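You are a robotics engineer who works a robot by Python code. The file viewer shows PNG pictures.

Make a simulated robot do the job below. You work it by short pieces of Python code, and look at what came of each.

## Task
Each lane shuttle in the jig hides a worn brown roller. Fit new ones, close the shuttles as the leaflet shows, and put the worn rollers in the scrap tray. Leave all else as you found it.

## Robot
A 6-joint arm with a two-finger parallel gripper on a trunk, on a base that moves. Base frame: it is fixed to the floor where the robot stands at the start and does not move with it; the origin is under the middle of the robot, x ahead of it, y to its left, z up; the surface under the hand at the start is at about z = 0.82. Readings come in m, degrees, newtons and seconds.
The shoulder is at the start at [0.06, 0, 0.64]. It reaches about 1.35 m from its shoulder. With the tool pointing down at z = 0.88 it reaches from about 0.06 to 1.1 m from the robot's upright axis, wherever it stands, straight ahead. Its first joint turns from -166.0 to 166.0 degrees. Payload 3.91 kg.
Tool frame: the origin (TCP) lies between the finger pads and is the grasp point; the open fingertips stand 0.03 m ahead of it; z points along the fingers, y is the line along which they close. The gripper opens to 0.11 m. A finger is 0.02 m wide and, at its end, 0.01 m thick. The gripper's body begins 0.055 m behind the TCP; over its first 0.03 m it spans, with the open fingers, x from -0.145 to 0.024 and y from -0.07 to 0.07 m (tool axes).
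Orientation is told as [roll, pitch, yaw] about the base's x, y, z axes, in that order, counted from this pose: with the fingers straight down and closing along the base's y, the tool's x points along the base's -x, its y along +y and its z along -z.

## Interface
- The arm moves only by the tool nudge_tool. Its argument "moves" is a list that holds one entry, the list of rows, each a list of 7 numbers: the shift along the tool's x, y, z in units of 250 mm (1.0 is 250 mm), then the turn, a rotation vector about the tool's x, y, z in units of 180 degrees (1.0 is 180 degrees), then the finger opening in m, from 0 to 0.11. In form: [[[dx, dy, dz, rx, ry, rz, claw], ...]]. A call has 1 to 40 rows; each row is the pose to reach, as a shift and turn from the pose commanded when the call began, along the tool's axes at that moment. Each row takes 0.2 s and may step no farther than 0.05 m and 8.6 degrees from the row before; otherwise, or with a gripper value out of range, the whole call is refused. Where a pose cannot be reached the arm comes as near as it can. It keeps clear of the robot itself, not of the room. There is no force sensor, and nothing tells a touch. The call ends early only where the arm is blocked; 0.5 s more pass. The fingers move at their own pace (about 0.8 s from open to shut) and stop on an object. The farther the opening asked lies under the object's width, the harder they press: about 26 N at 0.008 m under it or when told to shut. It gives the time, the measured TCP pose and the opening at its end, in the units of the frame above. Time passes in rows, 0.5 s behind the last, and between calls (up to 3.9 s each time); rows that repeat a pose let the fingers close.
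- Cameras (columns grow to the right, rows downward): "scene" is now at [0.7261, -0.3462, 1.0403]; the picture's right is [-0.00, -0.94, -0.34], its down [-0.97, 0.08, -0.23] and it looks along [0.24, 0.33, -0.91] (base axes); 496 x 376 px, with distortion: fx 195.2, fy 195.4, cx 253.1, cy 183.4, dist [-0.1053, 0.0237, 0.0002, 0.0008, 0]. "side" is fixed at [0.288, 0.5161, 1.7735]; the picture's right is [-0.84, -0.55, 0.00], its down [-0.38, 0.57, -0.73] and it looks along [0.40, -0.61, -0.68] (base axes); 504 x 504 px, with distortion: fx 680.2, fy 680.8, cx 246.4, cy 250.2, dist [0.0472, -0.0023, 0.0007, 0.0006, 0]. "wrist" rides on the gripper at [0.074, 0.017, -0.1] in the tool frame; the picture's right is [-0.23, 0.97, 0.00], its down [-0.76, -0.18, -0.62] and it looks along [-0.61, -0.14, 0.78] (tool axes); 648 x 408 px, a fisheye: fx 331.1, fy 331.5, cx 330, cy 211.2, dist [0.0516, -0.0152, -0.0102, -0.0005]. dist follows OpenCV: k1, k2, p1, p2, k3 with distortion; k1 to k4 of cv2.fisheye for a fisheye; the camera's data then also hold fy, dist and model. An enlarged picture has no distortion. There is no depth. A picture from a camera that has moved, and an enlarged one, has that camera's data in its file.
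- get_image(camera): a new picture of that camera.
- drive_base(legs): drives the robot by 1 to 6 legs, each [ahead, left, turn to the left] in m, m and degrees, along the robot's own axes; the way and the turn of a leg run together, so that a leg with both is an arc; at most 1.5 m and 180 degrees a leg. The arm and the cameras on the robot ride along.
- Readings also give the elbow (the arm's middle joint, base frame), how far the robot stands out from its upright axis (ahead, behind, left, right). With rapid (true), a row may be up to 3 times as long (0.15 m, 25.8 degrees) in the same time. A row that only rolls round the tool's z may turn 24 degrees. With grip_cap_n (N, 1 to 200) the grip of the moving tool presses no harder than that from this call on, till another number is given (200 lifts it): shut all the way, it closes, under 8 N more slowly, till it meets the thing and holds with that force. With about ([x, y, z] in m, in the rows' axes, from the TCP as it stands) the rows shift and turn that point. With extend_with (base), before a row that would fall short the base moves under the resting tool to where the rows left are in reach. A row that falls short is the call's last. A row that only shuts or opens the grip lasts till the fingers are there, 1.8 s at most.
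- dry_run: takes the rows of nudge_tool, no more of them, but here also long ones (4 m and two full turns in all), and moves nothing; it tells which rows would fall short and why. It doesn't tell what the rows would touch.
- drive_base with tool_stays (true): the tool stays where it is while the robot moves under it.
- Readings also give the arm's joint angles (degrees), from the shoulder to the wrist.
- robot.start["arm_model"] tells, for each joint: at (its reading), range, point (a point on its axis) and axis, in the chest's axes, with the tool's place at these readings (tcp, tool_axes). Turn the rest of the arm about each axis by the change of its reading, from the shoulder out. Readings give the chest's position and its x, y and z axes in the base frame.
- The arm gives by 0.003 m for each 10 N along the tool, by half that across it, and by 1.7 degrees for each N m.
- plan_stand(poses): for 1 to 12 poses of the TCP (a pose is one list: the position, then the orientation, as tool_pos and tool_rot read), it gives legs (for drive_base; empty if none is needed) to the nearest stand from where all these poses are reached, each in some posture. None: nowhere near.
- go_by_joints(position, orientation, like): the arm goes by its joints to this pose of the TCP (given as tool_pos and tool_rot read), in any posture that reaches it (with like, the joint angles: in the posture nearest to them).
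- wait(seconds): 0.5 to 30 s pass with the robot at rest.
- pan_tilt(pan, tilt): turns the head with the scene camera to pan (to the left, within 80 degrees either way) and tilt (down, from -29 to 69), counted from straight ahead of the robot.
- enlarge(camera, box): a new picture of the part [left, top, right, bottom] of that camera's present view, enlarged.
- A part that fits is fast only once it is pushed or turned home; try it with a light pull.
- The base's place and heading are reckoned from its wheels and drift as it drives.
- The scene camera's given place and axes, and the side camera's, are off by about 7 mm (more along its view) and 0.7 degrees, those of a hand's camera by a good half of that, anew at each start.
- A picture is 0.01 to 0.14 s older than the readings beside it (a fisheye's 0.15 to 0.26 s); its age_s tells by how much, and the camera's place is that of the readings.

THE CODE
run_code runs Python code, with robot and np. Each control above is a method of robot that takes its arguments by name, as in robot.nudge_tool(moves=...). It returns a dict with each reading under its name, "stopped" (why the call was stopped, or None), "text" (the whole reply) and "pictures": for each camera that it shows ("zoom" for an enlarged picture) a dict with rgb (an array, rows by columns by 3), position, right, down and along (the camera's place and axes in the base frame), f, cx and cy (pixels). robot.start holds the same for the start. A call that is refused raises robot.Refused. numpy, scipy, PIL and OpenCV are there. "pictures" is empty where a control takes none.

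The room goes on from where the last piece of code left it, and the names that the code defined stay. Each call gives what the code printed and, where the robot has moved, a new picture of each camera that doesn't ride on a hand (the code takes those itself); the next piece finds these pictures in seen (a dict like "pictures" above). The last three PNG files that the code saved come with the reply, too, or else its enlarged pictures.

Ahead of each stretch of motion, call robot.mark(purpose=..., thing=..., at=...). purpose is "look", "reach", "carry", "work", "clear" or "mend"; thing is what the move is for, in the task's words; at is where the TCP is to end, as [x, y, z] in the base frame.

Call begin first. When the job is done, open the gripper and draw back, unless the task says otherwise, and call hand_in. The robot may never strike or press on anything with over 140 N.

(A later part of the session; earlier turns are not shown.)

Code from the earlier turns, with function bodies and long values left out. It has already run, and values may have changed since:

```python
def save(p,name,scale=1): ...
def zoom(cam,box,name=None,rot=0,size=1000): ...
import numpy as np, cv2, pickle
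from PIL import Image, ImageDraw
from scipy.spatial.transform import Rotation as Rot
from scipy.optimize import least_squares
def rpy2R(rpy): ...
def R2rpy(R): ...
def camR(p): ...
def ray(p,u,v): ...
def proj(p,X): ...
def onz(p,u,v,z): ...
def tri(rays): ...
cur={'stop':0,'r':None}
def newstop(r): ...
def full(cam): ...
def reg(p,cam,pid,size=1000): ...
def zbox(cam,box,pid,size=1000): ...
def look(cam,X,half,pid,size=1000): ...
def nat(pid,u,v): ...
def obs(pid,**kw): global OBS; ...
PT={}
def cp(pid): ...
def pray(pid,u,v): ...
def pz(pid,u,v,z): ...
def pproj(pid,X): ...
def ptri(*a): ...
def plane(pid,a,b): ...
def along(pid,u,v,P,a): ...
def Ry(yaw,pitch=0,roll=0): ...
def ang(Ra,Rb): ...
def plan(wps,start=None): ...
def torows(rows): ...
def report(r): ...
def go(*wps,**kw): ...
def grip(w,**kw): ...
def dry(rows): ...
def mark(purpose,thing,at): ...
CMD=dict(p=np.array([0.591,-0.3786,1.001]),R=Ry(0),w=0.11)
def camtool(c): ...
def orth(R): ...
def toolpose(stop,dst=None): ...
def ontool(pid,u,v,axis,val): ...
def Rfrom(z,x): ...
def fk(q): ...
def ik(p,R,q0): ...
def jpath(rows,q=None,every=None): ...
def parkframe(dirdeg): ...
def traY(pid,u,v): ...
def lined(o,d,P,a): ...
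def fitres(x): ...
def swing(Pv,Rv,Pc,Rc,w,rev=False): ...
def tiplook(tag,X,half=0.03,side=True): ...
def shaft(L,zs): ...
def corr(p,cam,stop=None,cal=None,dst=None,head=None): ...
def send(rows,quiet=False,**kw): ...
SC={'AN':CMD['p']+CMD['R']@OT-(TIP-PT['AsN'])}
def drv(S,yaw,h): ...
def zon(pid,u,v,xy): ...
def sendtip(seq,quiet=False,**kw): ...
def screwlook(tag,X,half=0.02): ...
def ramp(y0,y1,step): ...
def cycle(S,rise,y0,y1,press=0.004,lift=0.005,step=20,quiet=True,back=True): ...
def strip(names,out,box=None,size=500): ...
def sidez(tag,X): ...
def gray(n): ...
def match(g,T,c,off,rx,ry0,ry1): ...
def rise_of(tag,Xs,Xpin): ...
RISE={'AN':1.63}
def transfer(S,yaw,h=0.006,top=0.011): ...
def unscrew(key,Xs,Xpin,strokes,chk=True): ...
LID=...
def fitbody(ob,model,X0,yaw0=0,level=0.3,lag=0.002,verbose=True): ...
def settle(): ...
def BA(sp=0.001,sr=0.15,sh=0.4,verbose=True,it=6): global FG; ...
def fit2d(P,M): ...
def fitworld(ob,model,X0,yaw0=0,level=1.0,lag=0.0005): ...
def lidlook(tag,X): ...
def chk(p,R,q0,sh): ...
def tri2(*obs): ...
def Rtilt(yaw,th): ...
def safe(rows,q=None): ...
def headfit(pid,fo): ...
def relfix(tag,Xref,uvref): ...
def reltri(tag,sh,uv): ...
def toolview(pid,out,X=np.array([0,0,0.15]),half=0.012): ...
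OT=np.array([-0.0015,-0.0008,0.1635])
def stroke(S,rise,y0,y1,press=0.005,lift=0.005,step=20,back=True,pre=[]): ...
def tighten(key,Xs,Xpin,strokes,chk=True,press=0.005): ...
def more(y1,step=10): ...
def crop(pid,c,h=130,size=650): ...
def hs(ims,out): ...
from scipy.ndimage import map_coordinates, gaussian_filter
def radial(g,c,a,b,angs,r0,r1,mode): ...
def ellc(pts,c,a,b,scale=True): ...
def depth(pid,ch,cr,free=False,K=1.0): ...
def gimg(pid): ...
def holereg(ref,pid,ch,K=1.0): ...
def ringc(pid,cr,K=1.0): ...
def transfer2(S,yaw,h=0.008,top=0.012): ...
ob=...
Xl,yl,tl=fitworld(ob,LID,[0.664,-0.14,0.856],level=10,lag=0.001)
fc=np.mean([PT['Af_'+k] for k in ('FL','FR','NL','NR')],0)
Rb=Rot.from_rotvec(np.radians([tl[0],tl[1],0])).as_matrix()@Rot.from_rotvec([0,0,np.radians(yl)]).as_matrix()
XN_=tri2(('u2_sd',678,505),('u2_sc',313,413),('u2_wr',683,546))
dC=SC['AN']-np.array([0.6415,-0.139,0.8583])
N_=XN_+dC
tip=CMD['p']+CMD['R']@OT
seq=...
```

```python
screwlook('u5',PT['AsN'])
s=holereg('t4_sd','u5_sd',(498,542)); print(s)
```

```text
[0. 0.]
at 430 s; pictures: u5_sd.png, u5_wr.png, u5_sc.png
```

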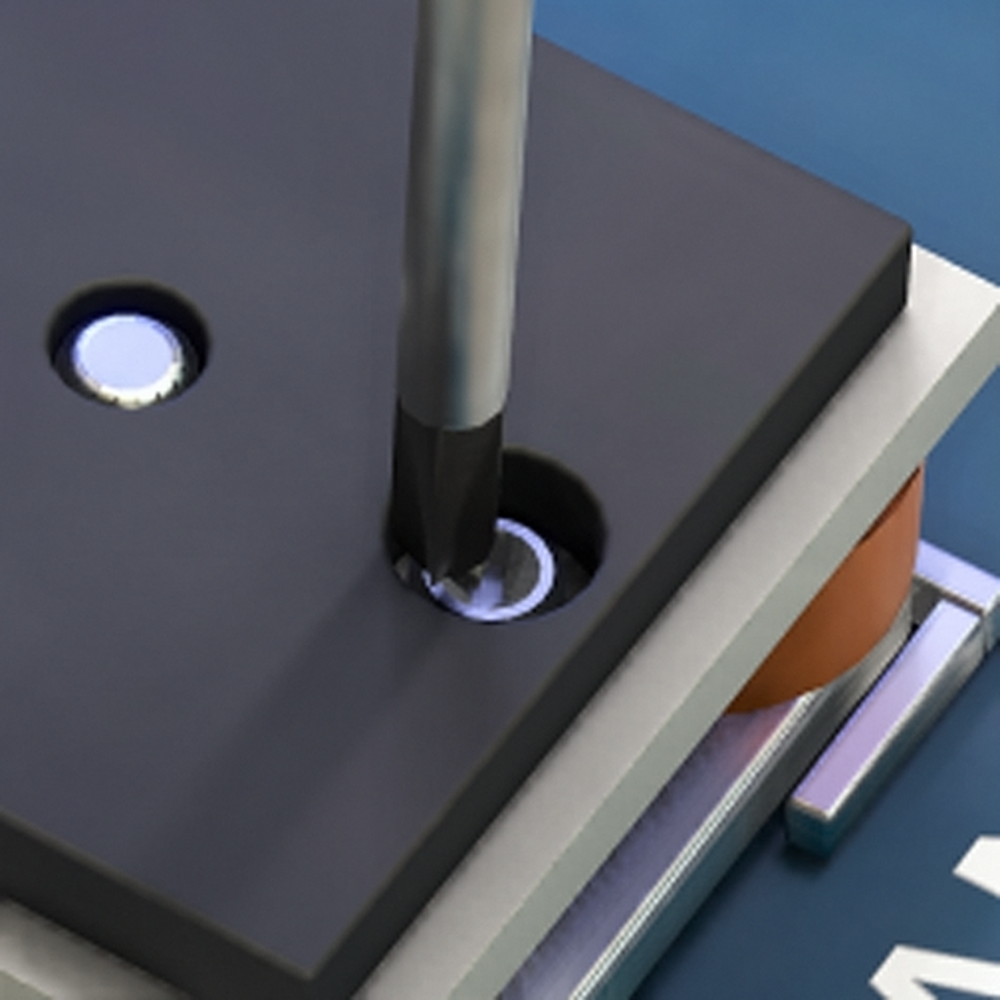

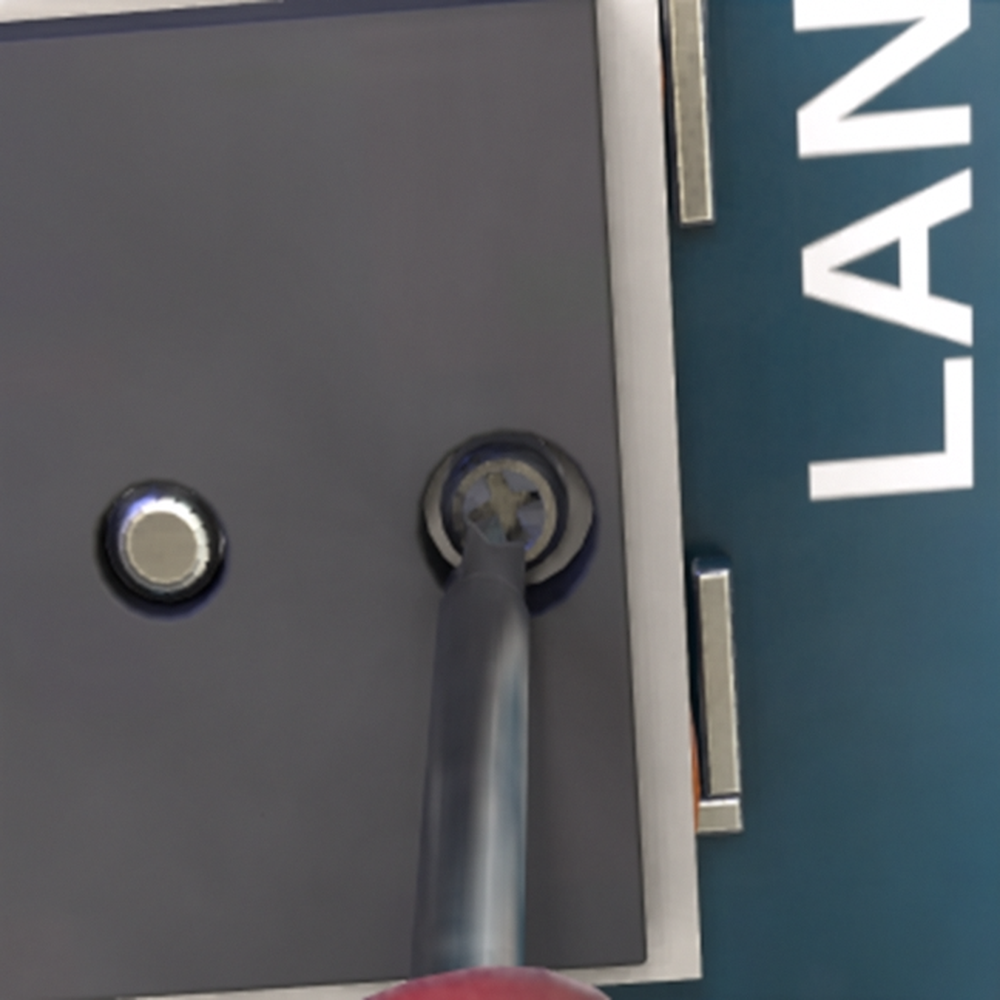

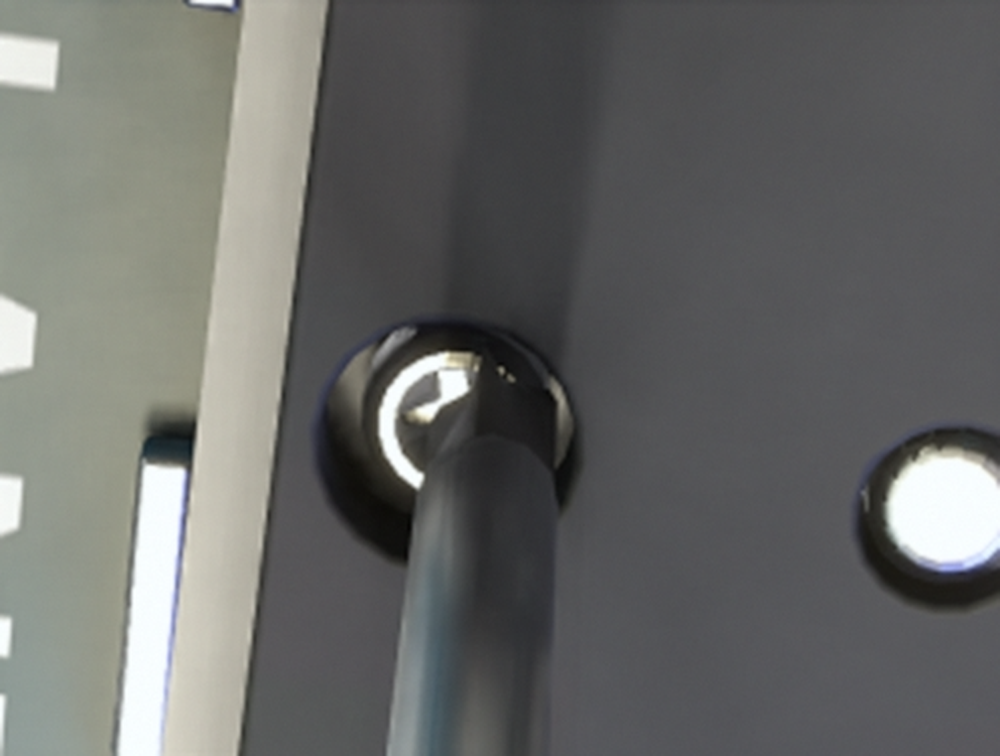

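```python
S=SC['AN']
mark('work','near screw of the left shuttle',drv(S,55,-0.005)[0])
seq=[(S+[0.0005,0.0005,0.0008],101),(S+[0,0,-0.001],102),(S+[0,0,-0.0045],102)]+[(S+[0,0,-0.005],y) for y in ramp(102,55,10)]
sendtip(seq); sidez('u6',PT['AsN'])
def unload(S,rise=0.0,back=4,h=0.007):
    y=CMD['yaw']; tip=CMD['p']+CMD['R']@OT
    return [(tip,y+back*0.6),(tip+[0,0,0.001],y+back),(S+[0,0,rise-0.001],y+back),(S+[0,0,rise+0.003],y+back),(S+[0,0,rise+h],y+back)]
mark('carry','screwdriver, to the far screw of the left shuttle',drv(SC['AF'],150,0.008)[0])
sendtip(unload(S)); sidez('u7',PT['AsN'])
hs([Image.open('u6.png'),Image.open('u7.png')],'cmp')
```

```text
t 432.3 pos [0.6374, -0.1384, 1.0186] rot [-0.4, 0.0, 55.4] w 0.0328 J [14.9, -5.9, 0.0, 101.7, -0.2, 83.8, -70.2] | err mm [-2.8  3.4  2. ] deg [-0.23 -0.33  0.4 ] stopped None
t 433.8 pos [0.6383, -0.1375, 1.0274] rot [-0.3, -0.2, 58.9] w 0.0327 J [15.0, -5.9, 0.0, 100.7, 0.1, 84.8, -73.9] | err mm [-2.   4.4 -1.2] deg [ 0.02 -0.36 -0.1 ] stopped None
at 434 s; pictures: scene, side, u6.png, u7.png, cmp.png
```

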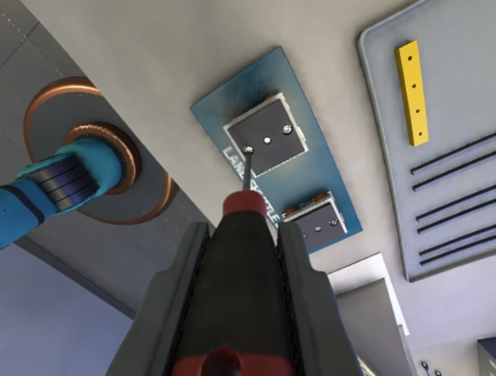

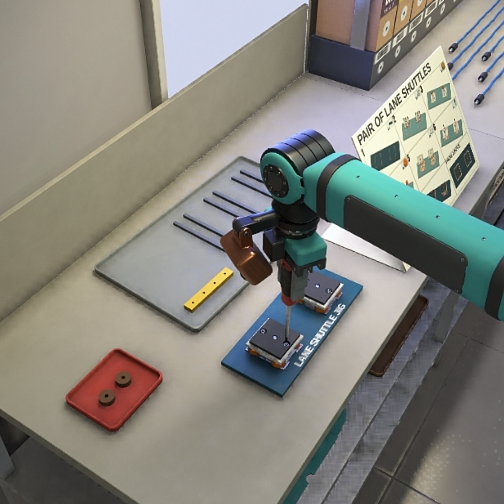

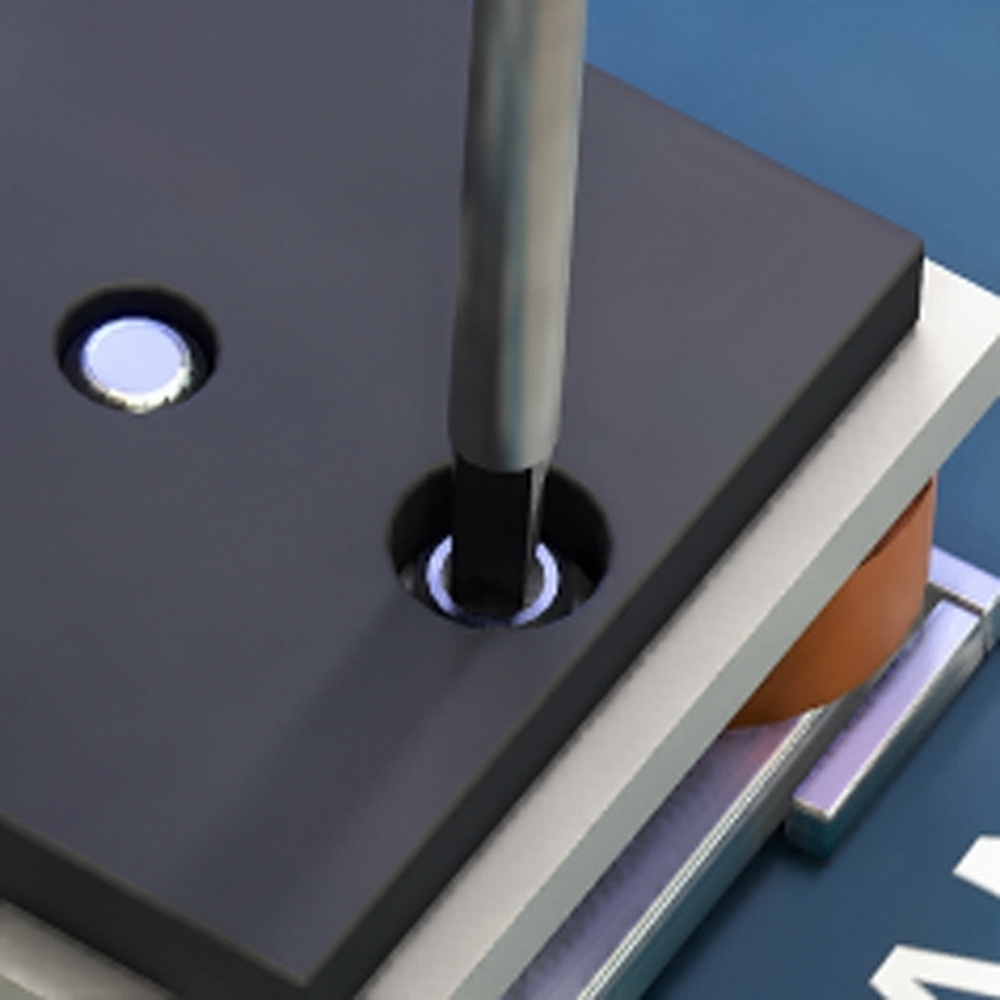

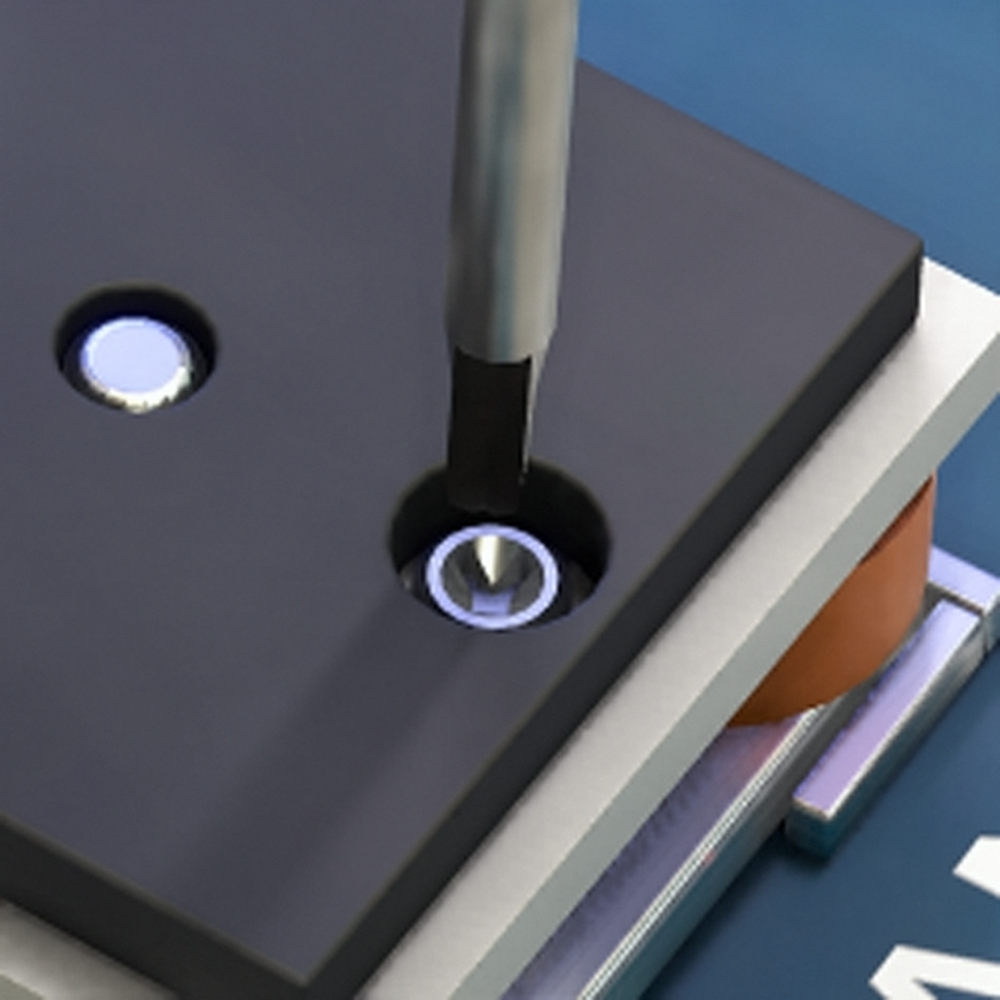

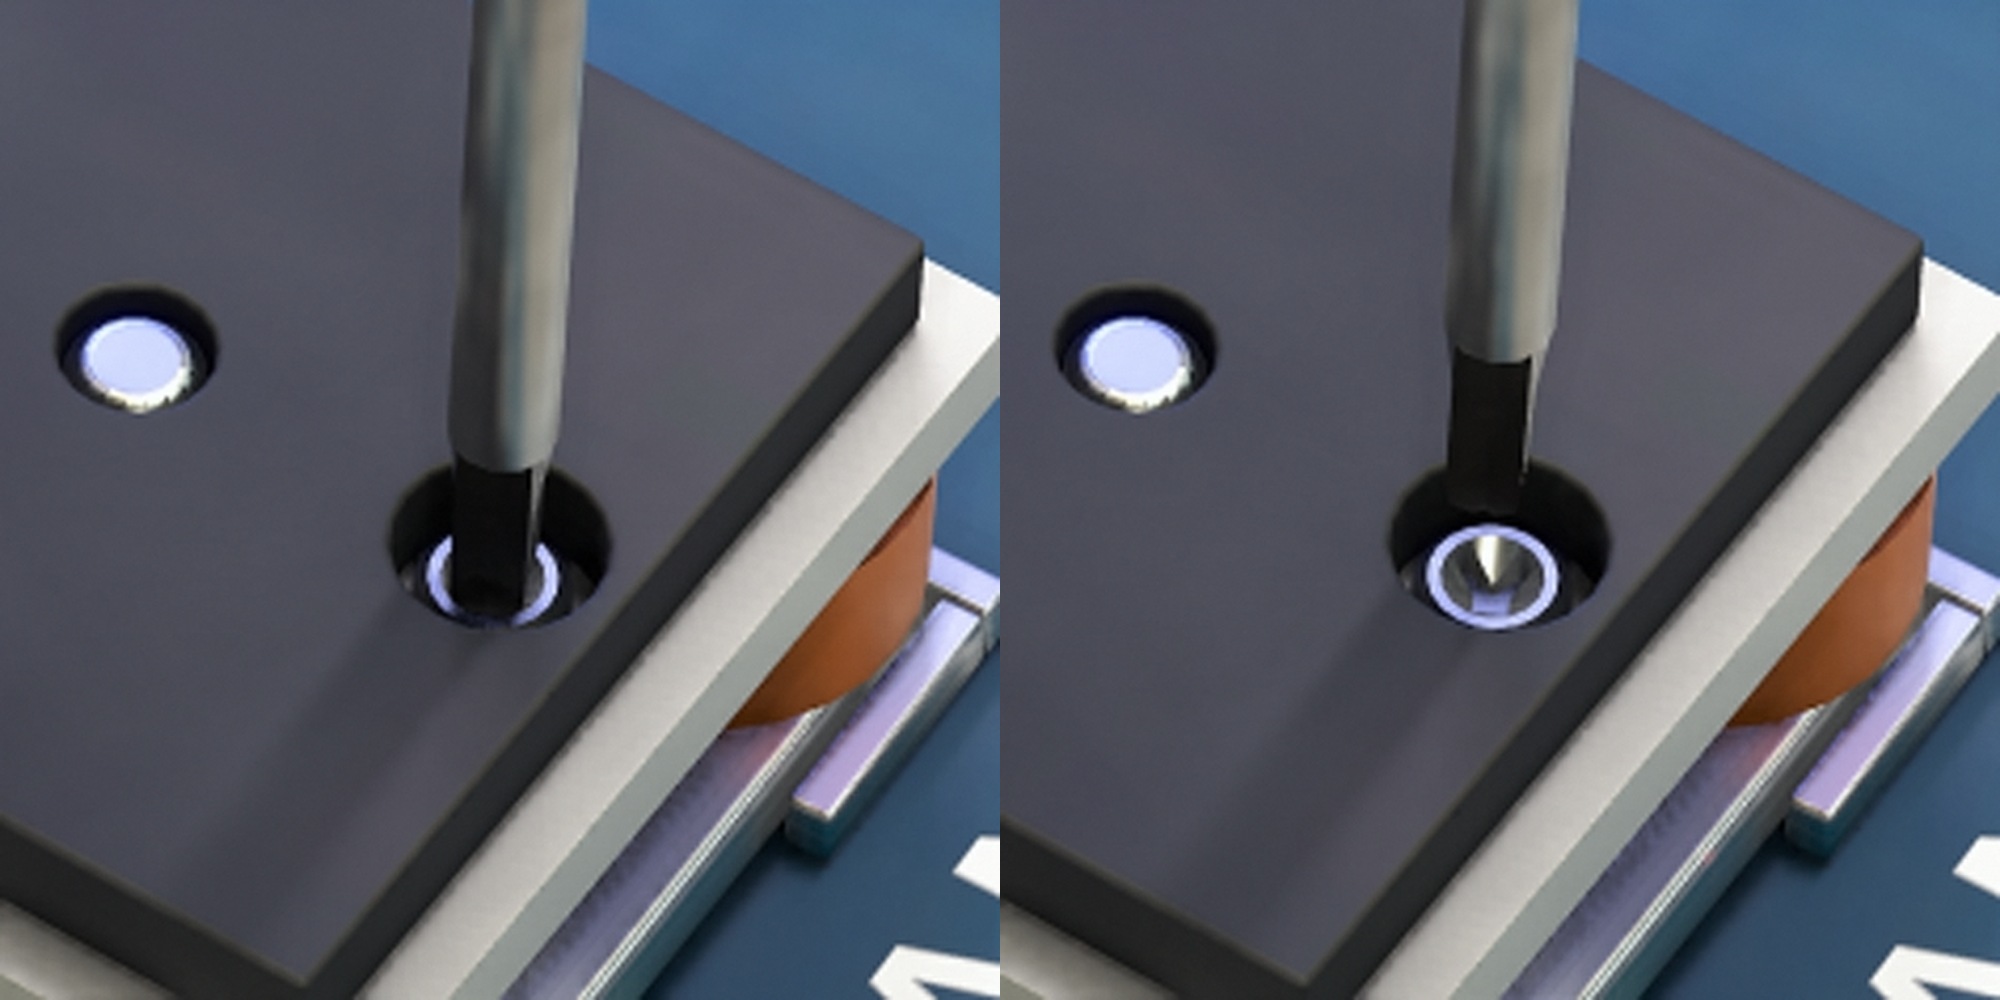

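```python
def holereg(ref,pid,ch,K=1.0):
    a=gimg(ref).astype(float); b=gimg(pid).astype(float); ys,xs=np.mgrid[0:a.shape[0],0:a.shape[1]]
    rr=np.hypot((xs-ch[0])/(110*K),(ys-ch[1])/(85*K)); m=(rr>0.86)&(rr<1.13)&(np.abs(xs-ch[0])>72*K)
    X=xs[m]; Y=ys[m]; v=a[m]
    best=min(((np.abs(b[Y+dy,X+dx]-v).mean(),dx,dy) for dx in range(-24,25,2) for dy in range(-24,25,2)))
    def f(x): return map_coordinates(b,[Y+x[1],X+x[0]],order=1)*x[2]+x[3]-v
    s=least_squares(f,[best[1]+0.3,best[2]+0.3,1,0],loss='soft_l1',f_scale=4,x_scale=[1,1,0.01,1]); return s.x[:2]
for k,cr in (('q0',(490,571)),('u6',(492,579)),('u7',(492,577))):
    s=holereg('t4_sd',k,(498,542)); print(k,np.round(s,2),np.round(ringc(k,cr)-s-[498,542],2))
transfer2(SC['AF'],154)
sidez('F0',PT['AsF']); look('scene',PT['AsF'],0.02,'F0s')
print(rise_of('F0',PT['AsF'],PT['Apin']))
```

```text
q0 [ 0.51 -3.73] [-8.09 31.6 ]
u6 [2.03 1.04] [-7.15 34.96]
u7 [1.64 0.26] [-6.97 34.87]
t 435.9 pos [0.6886, -0.1406, 1.0302] rot [-0.2, 0.2, 153.9] w 0.0327 J [13.9, -1.2, 0.0, 95.6, 0.1, 85.2, -167.8] | err mm [-2.2  2.2  0.6] deg [ 0.09 -0.27 -0.1 ] stopped None
(np.float64(3.049682015982963), 0.9618809819221497, 0.9979930520057678, array([498., 516.]), array([865., 704.]))
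at 436 s; pictures: scene, side, F0.png, F0s.png
```

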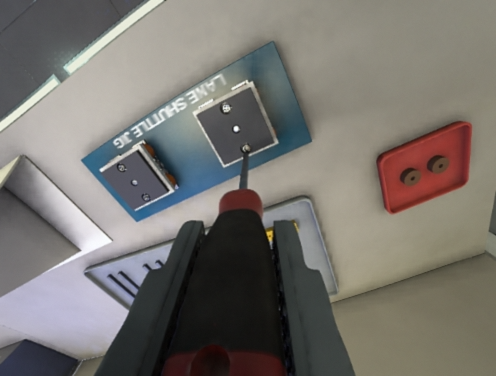

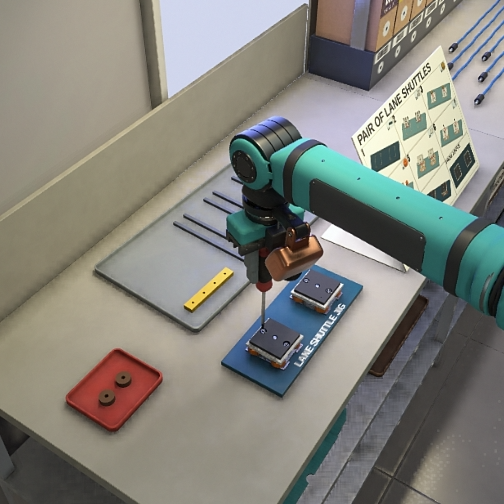

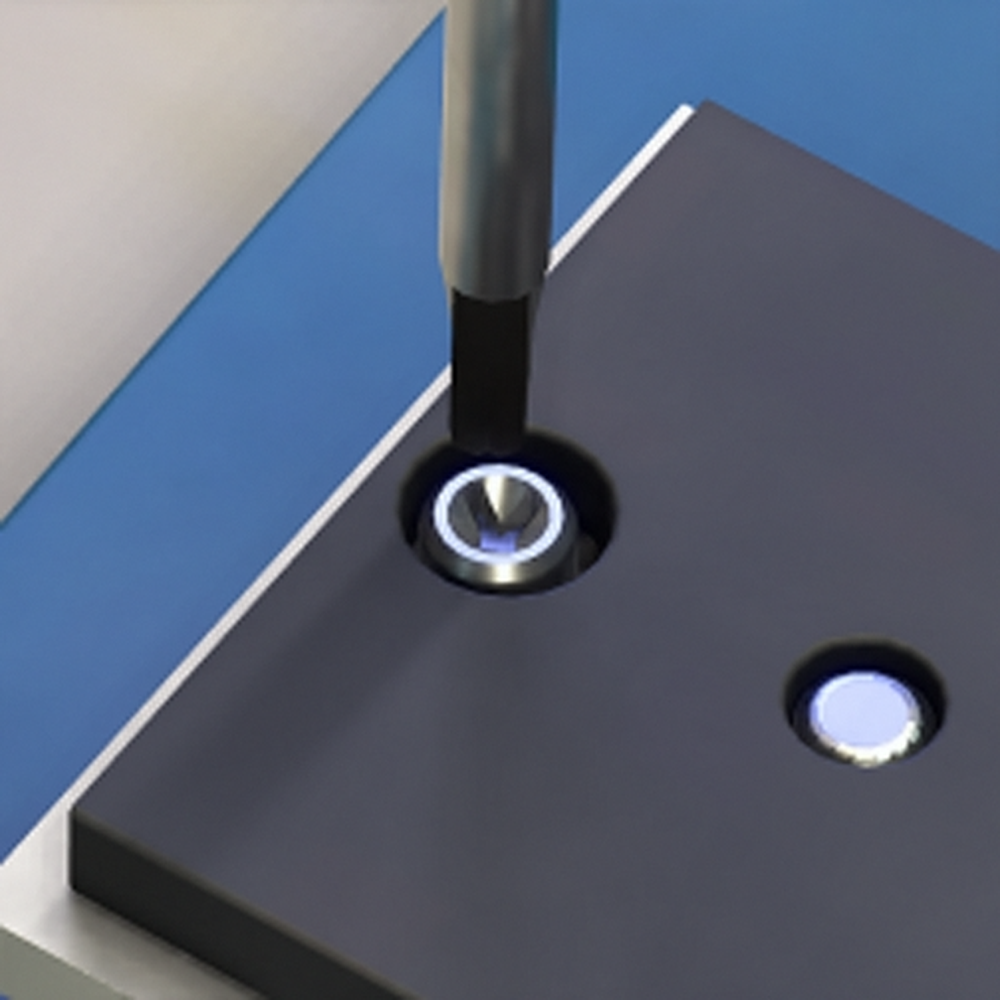

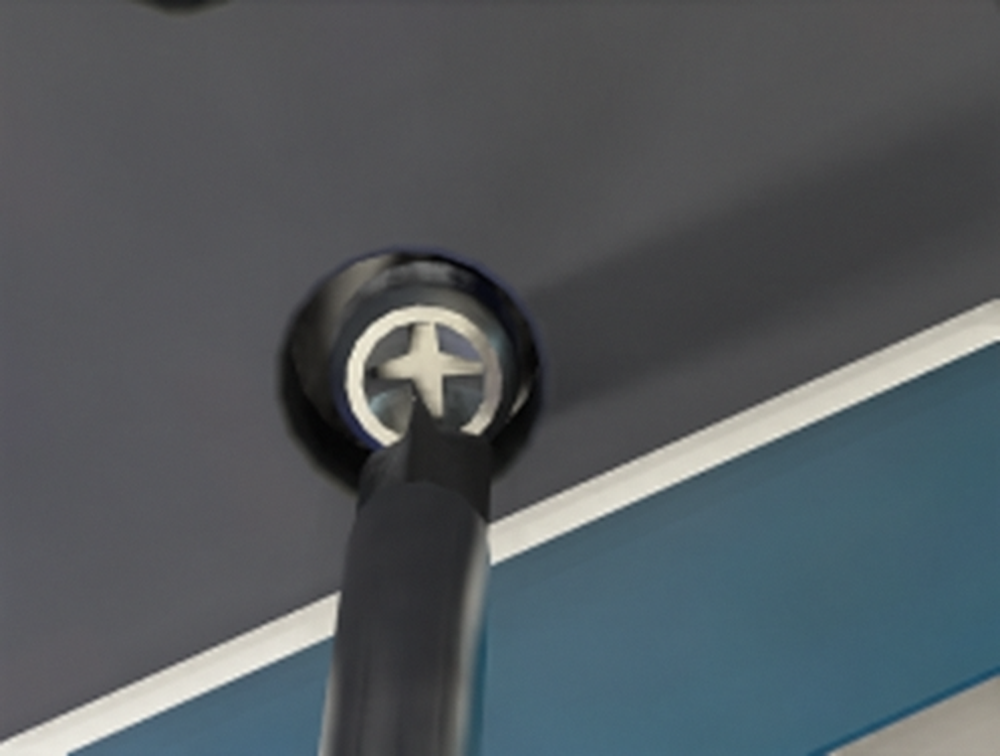

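```python
def stroke(S,rise,y0,y1,press=0.005,lift=0.005,step=20,back=True,pre=[]):
    tip=CMD['p']+CMD['R']@OT; seq=list(pre)
    if abs(CMD['yaw']-y0)>1: seq+=[(tip,y) for y in ramp(CMD['yaw'],y0,23.5)]
    lo=S+[0,0,rise-press]; drop=np.array([0,0,min(rise,0.0008*(y0-y1)/360)])
    seq+=[(S+[0,0,rise+0.001],y0),(lo+[0,0,0.0015],y0),(lo,y0)]
    seq+=[(lo-drop*(y0-y)/(y0-y1),y) for y in ramp(y0,y1,step)]
    if back: seq+=[(lo-drop+[0,0,0.001],y1+3),(S+[0,0,rise],y1+3),(S+[0,0,rise+lift],y1+3)]
    return sendtip(seq,quiet=False)
DEP={}
def dep(ref,pid,ch,cr,K=1.0):
    s=holereg(ref,pid,ch,K); return ringc(pid,np.array(cr)+s,K)-s-np.array(ch)
def tighten(key,Xs,ref,ch,strokes,K=1.0,chk=True):
    names=[]
    for y0,y1 in strokes:
        stroke(SC[key],max(RISE[key],0)/1000,y0,y1); tag=f'{key}_{len(DEP[key])}'; sidez(tag,Xs); look('scene',Xs,0.02,tag+'s'); names.append(tag)
        g=DEP[key][-1]+[-0.4,6]
        d=dep(ref,tag,ch,np.array(ch)+g,K); dz=(d[1]-DEP[key][-1][1])/11.58; DEP[key].append(d); print(key,'ring',np.round(d,1),'sank mm',round(dz,2))
        RISE[key]-=np.clip(dz,0.4,0.8)
        if chk and not 0.3<dz<1.1: break
    strip(names[-5:],'k',(350,280,650,660),size=360); strip([n+'s' for n in names[-5:]],'ks',(250,150,650,550),size=360); return names
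DEP['AF']=[dep('F0','F0',(508,512),(498,514))]; print(DEP['AF']); RISE['AF']=3.1
mark('work','far screw of the left shuttle',drv(SC['AF'],-130,-0.005)[0])
tighten('AF',PT['AsF'],'F0',(508,512),[(154,-180)]+[(100,-180)]*4); print(RISE)
```

```text
[array([-9.651 ,  2.4802])]
t 441.3 pos [0.6886, -0.1401, 1.0293] rot [-0.1, 0.3, -177.0] w 0.0327 J [13.8, -1.1, 0.0, 95.6, 0.2, 85.2, 163.1] | err mm [-2.7  2.1 -0.4] deg [ 0.12 -0.29  0.  ] stopped None
AF ring [-9.4 10.4] sank mm 0.69
t 448.9 pos [0.6899, -0.1403, 1.0285] rot [-0.1, 0.3, -177.3] w 0.0327 J [13.8, -1.1, 0.0, 95.6, 0.2, 85.1, 163.3] | err mm [-1.4  1.9 -0.5] deg [ 0.11 -0.29 -0.3 ] stopped None
AF ring [-9.2 17.2] sank mm 0.58
t 456.5 pos [0.69, -0.1397, 1.0272] rot [0.0, 0.0, -176.9] w 0.0327 J [13.7, -1.0, 0.0, 95.6, 0.0, 85.2, 163.3] | err mm [-1.3  2.5 -1.2] deg [0.  0.  0.1] stopped None
AF ring [-9.3 23.9] sank mm 0.58
t 464.2 pos [0.6893, -0.1401, 1.0281] rot [-0.2, 0.2, -176.9] w 0.0327 J [13.9, -1.1, 0.0, 95.8, 0.3, 85.1, 163.0] | err mm [-2.   2.1  0.2] deg [ 0.21 -0.19  0.1 ] stopped None
AF ring [-9.2 30.8] sank mm 0.59
t 471.8 pos [0.6916, -0.1391, 1.0282] rot [-0.1, -0.1, -177.4] w 0.0327 J [13.7, -1.0, 0.0, 95.6, 0.1, 85.3, 163.6] | err mm [0.3 3.1 0.9] deg [ 0.09  0.1  -0.4 ] stopped None
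AF ring [-9.5 36.7] sank mm 0.51
{'AN': np.float64(0.08935154210073537), 'AF': np.float64(0.1473941068623319), 'BF': np.float64(2.796450943505985), 'BN': np.float64(2.4757305669005896)}
at 472 s; pictures: scene, side, AF_5s.png, k.png, ks.png
```

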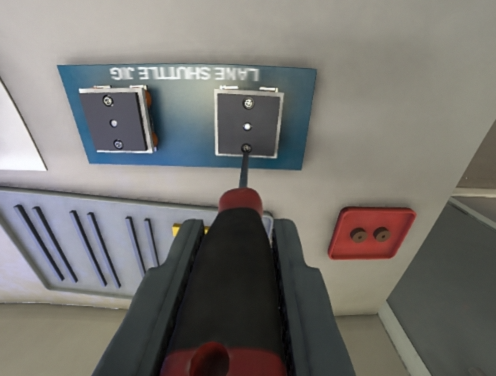

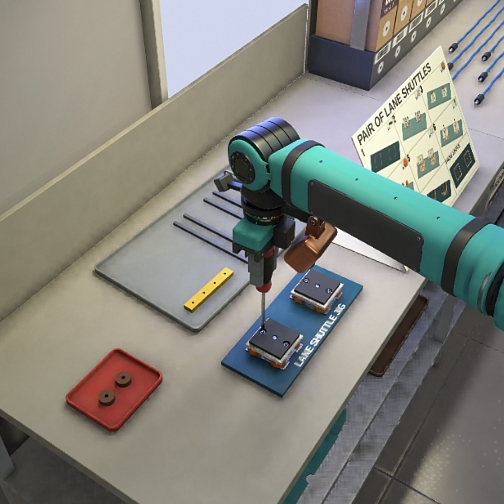

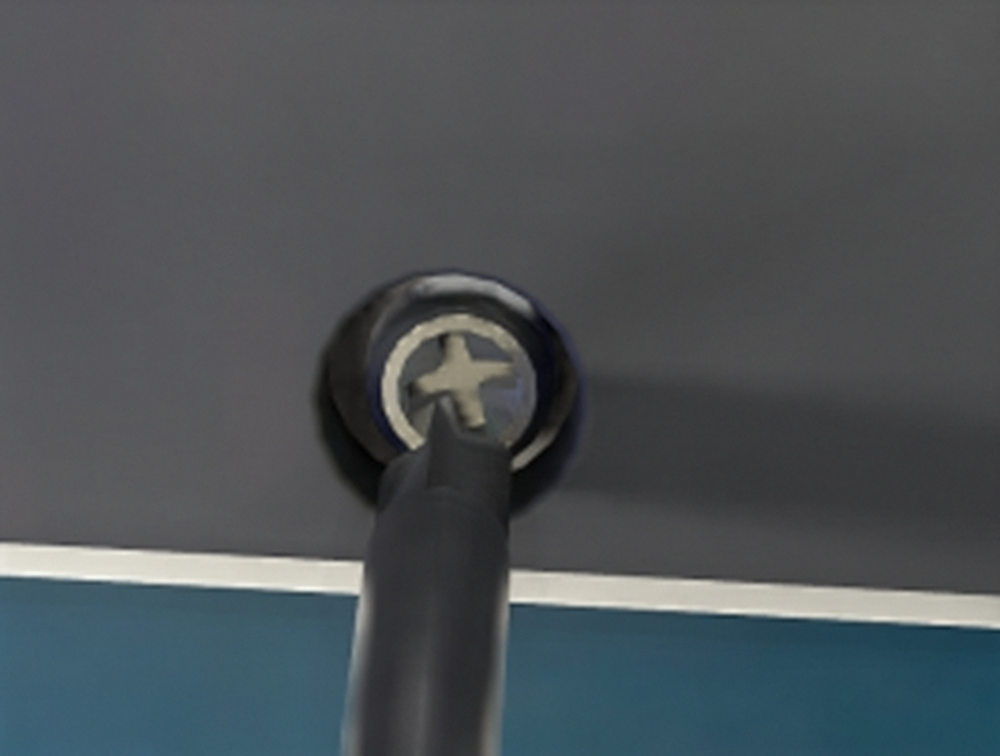

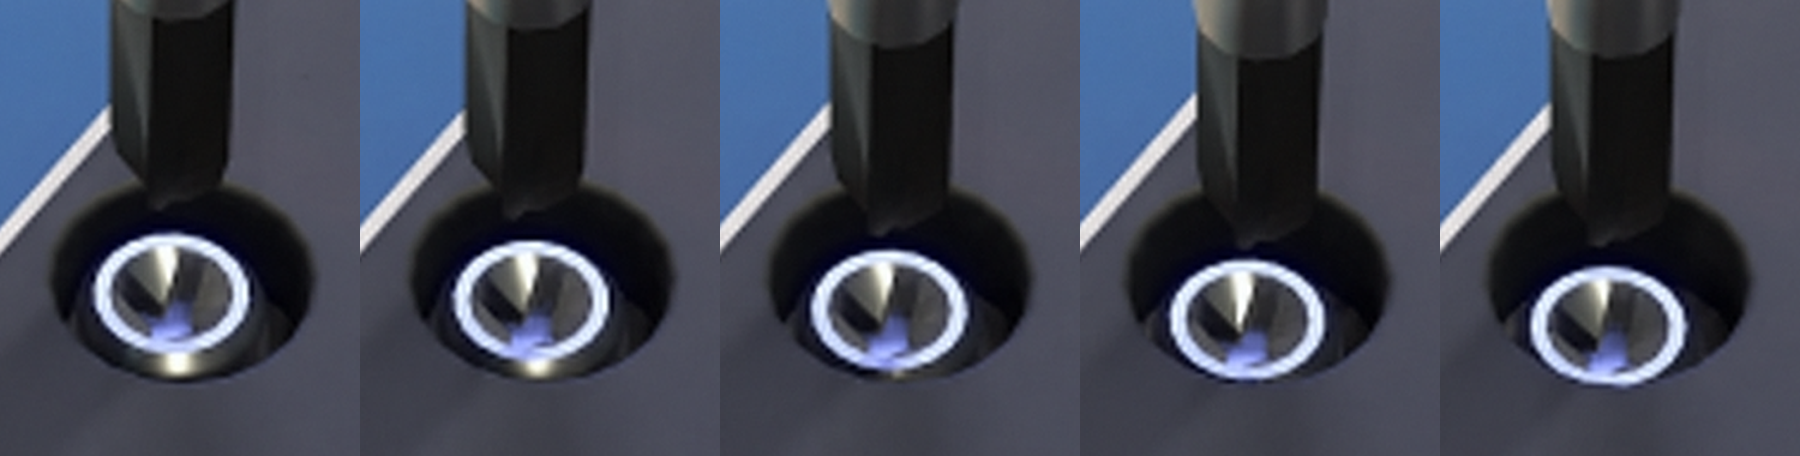

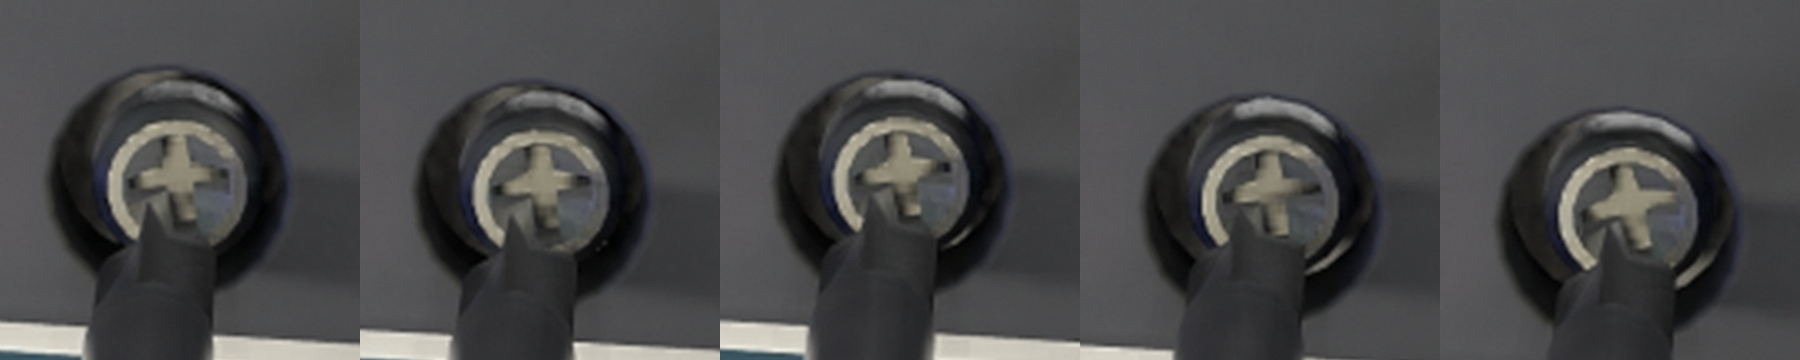

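```python
stroke(SC['AF'],0.0,-76,-160,step=12,back=False); lag=cur['r']['tool_rot'][2]+160
sendtip(unload(SC['AF'])); print('lag',round(lag,2),'free',round(cur['r']['tool_rot'][2]+156,2))
sidez('AF_6',PT['AsF']); look('scene',PT['AsF'],0.02,'AF_6s'); print(dep('F0','AF_6',(508,512),(499,549)))
look('side',[0.6642,-0.2885,0.852],0.06,'e_B3'); look('side',[0.6655,-0.139,0.852],0.06,'e_A3')
strip(['AF_5s','AF_6s'],'ks',(250,150,650,550),size=500)
```

```text
t 476.0 pos [0.6887, -0.139, 1.0176] rot [0.2, -0.1, -159.8] w 0.0327 J [13.6, -1.1, 0.0, 96.8, -0.1, 84.1, 146.2] | err mm [-2.7  2.7  1. ] deg [-0.22  0.03  0.2 ] stopped None
t 477.6 pos [0.689, -0.1393, 1.0293] rot [0.0, 0.2, -156.0] w 0.0327 J [13.8, -1.1, 0.0, 95.7, 0.3, 85.1, 142.3] | err mm [-2.5  2.3  0.7] deg [ 0.08 -0.18  0.  ] stopped None
lag 0.2 free 0.0
[-9.2886 37.5612]
at 478 s; pictures: scene, side, e_B3.png, e_A3.png, ks.png
```

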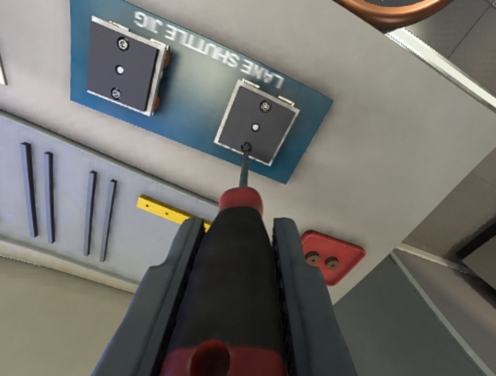

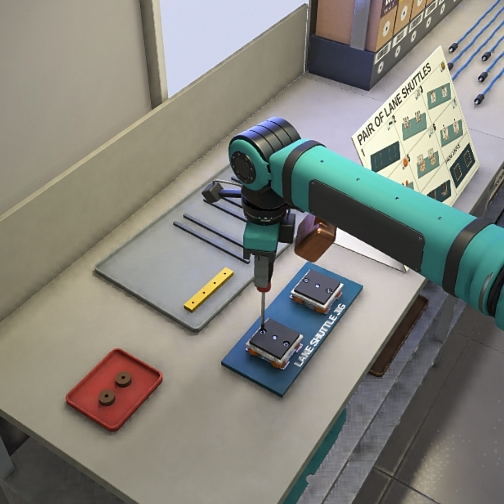

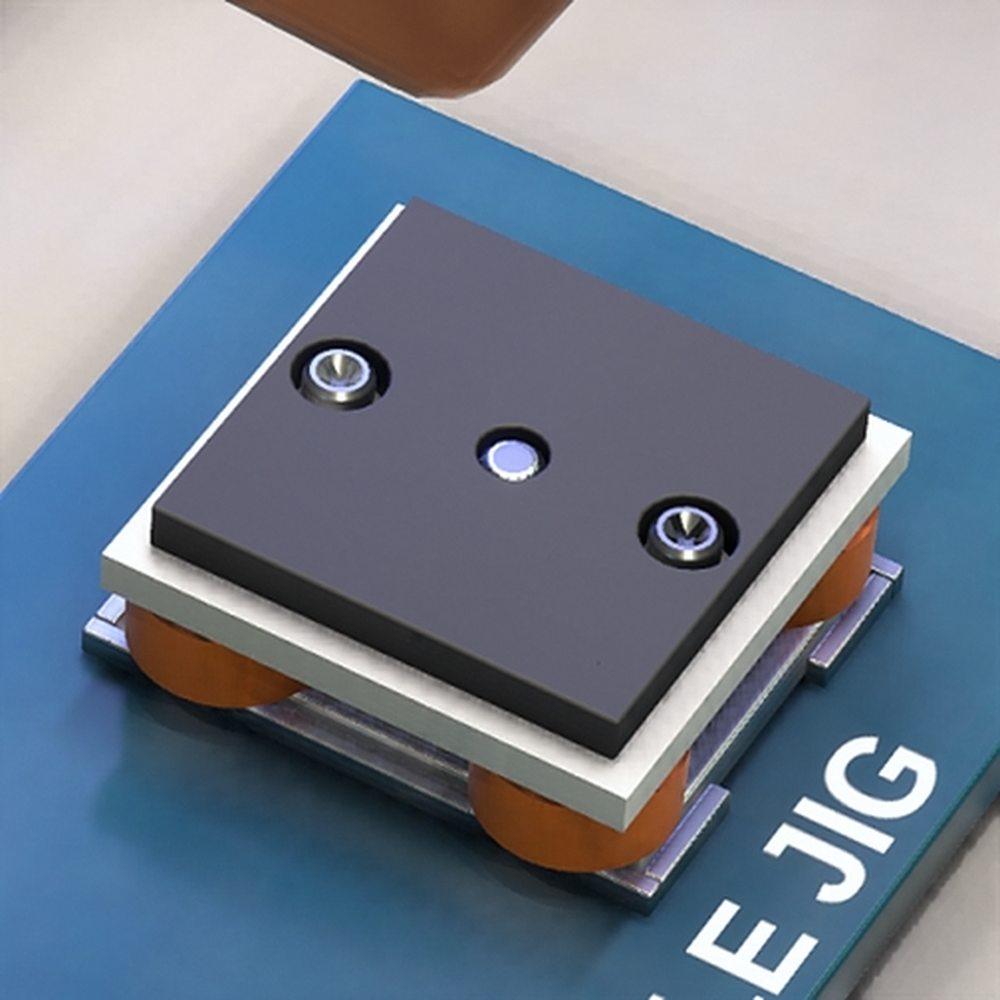

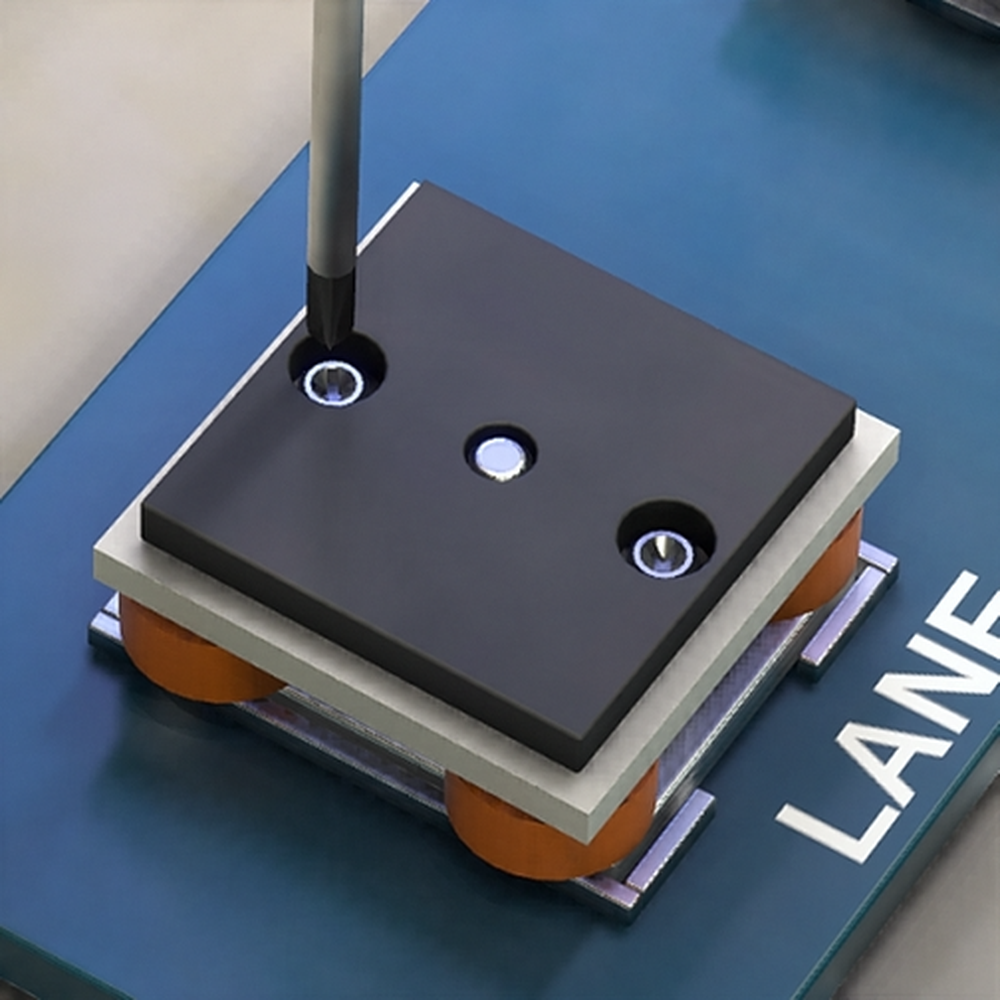

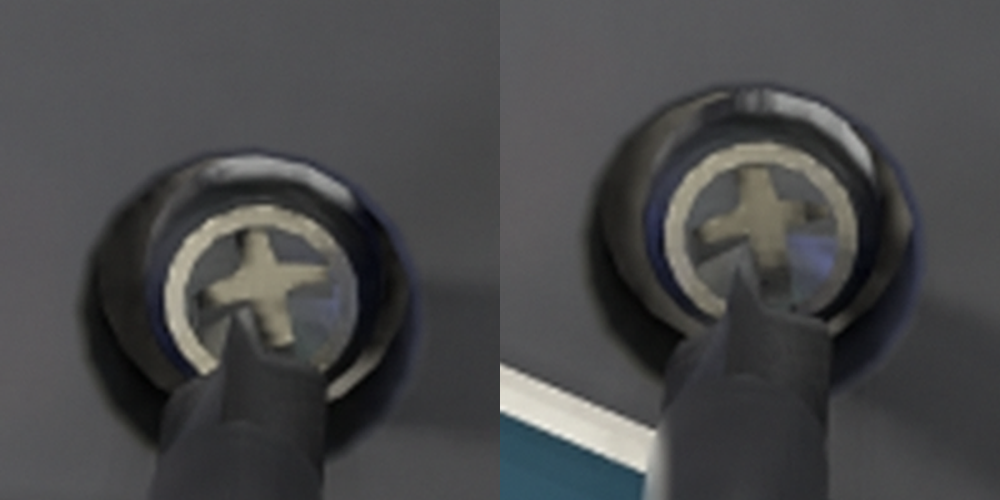

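```python
SC['BF']=np.array([0.6879,-0.2907,0.8581])
mark('carry','screwdriver, to the far screw of the right shuttle',drv(SC['BF'],140,0.008)[0])
transfer2(SC['BF'],140,top=0.016)
screwlook('G0',PT['BsF']); sidez('G0N',PT['BsN']); Image.open('G0_sd.png').save('G0_sd2.png'); hs([Image.open('G0_wr.png'),Image.open('G0_sc.png')],'cmp')
```

```text
t 481.4 pos [0.6861, -0.2909, 1.0292] rot [-0.1, 0.1, 139.8] w 0.0327 J [27.2, 3.7, 0.0, 90.3, 0.2, 85.7, -166.9] | err mm [-2.4  1.4 -0.4] deg [ 0.01 -0.14 -0.2 ] stopped None
at 481 s; pictures: scene, side, G0N.png, G0_sd2.png, cmp.png
```

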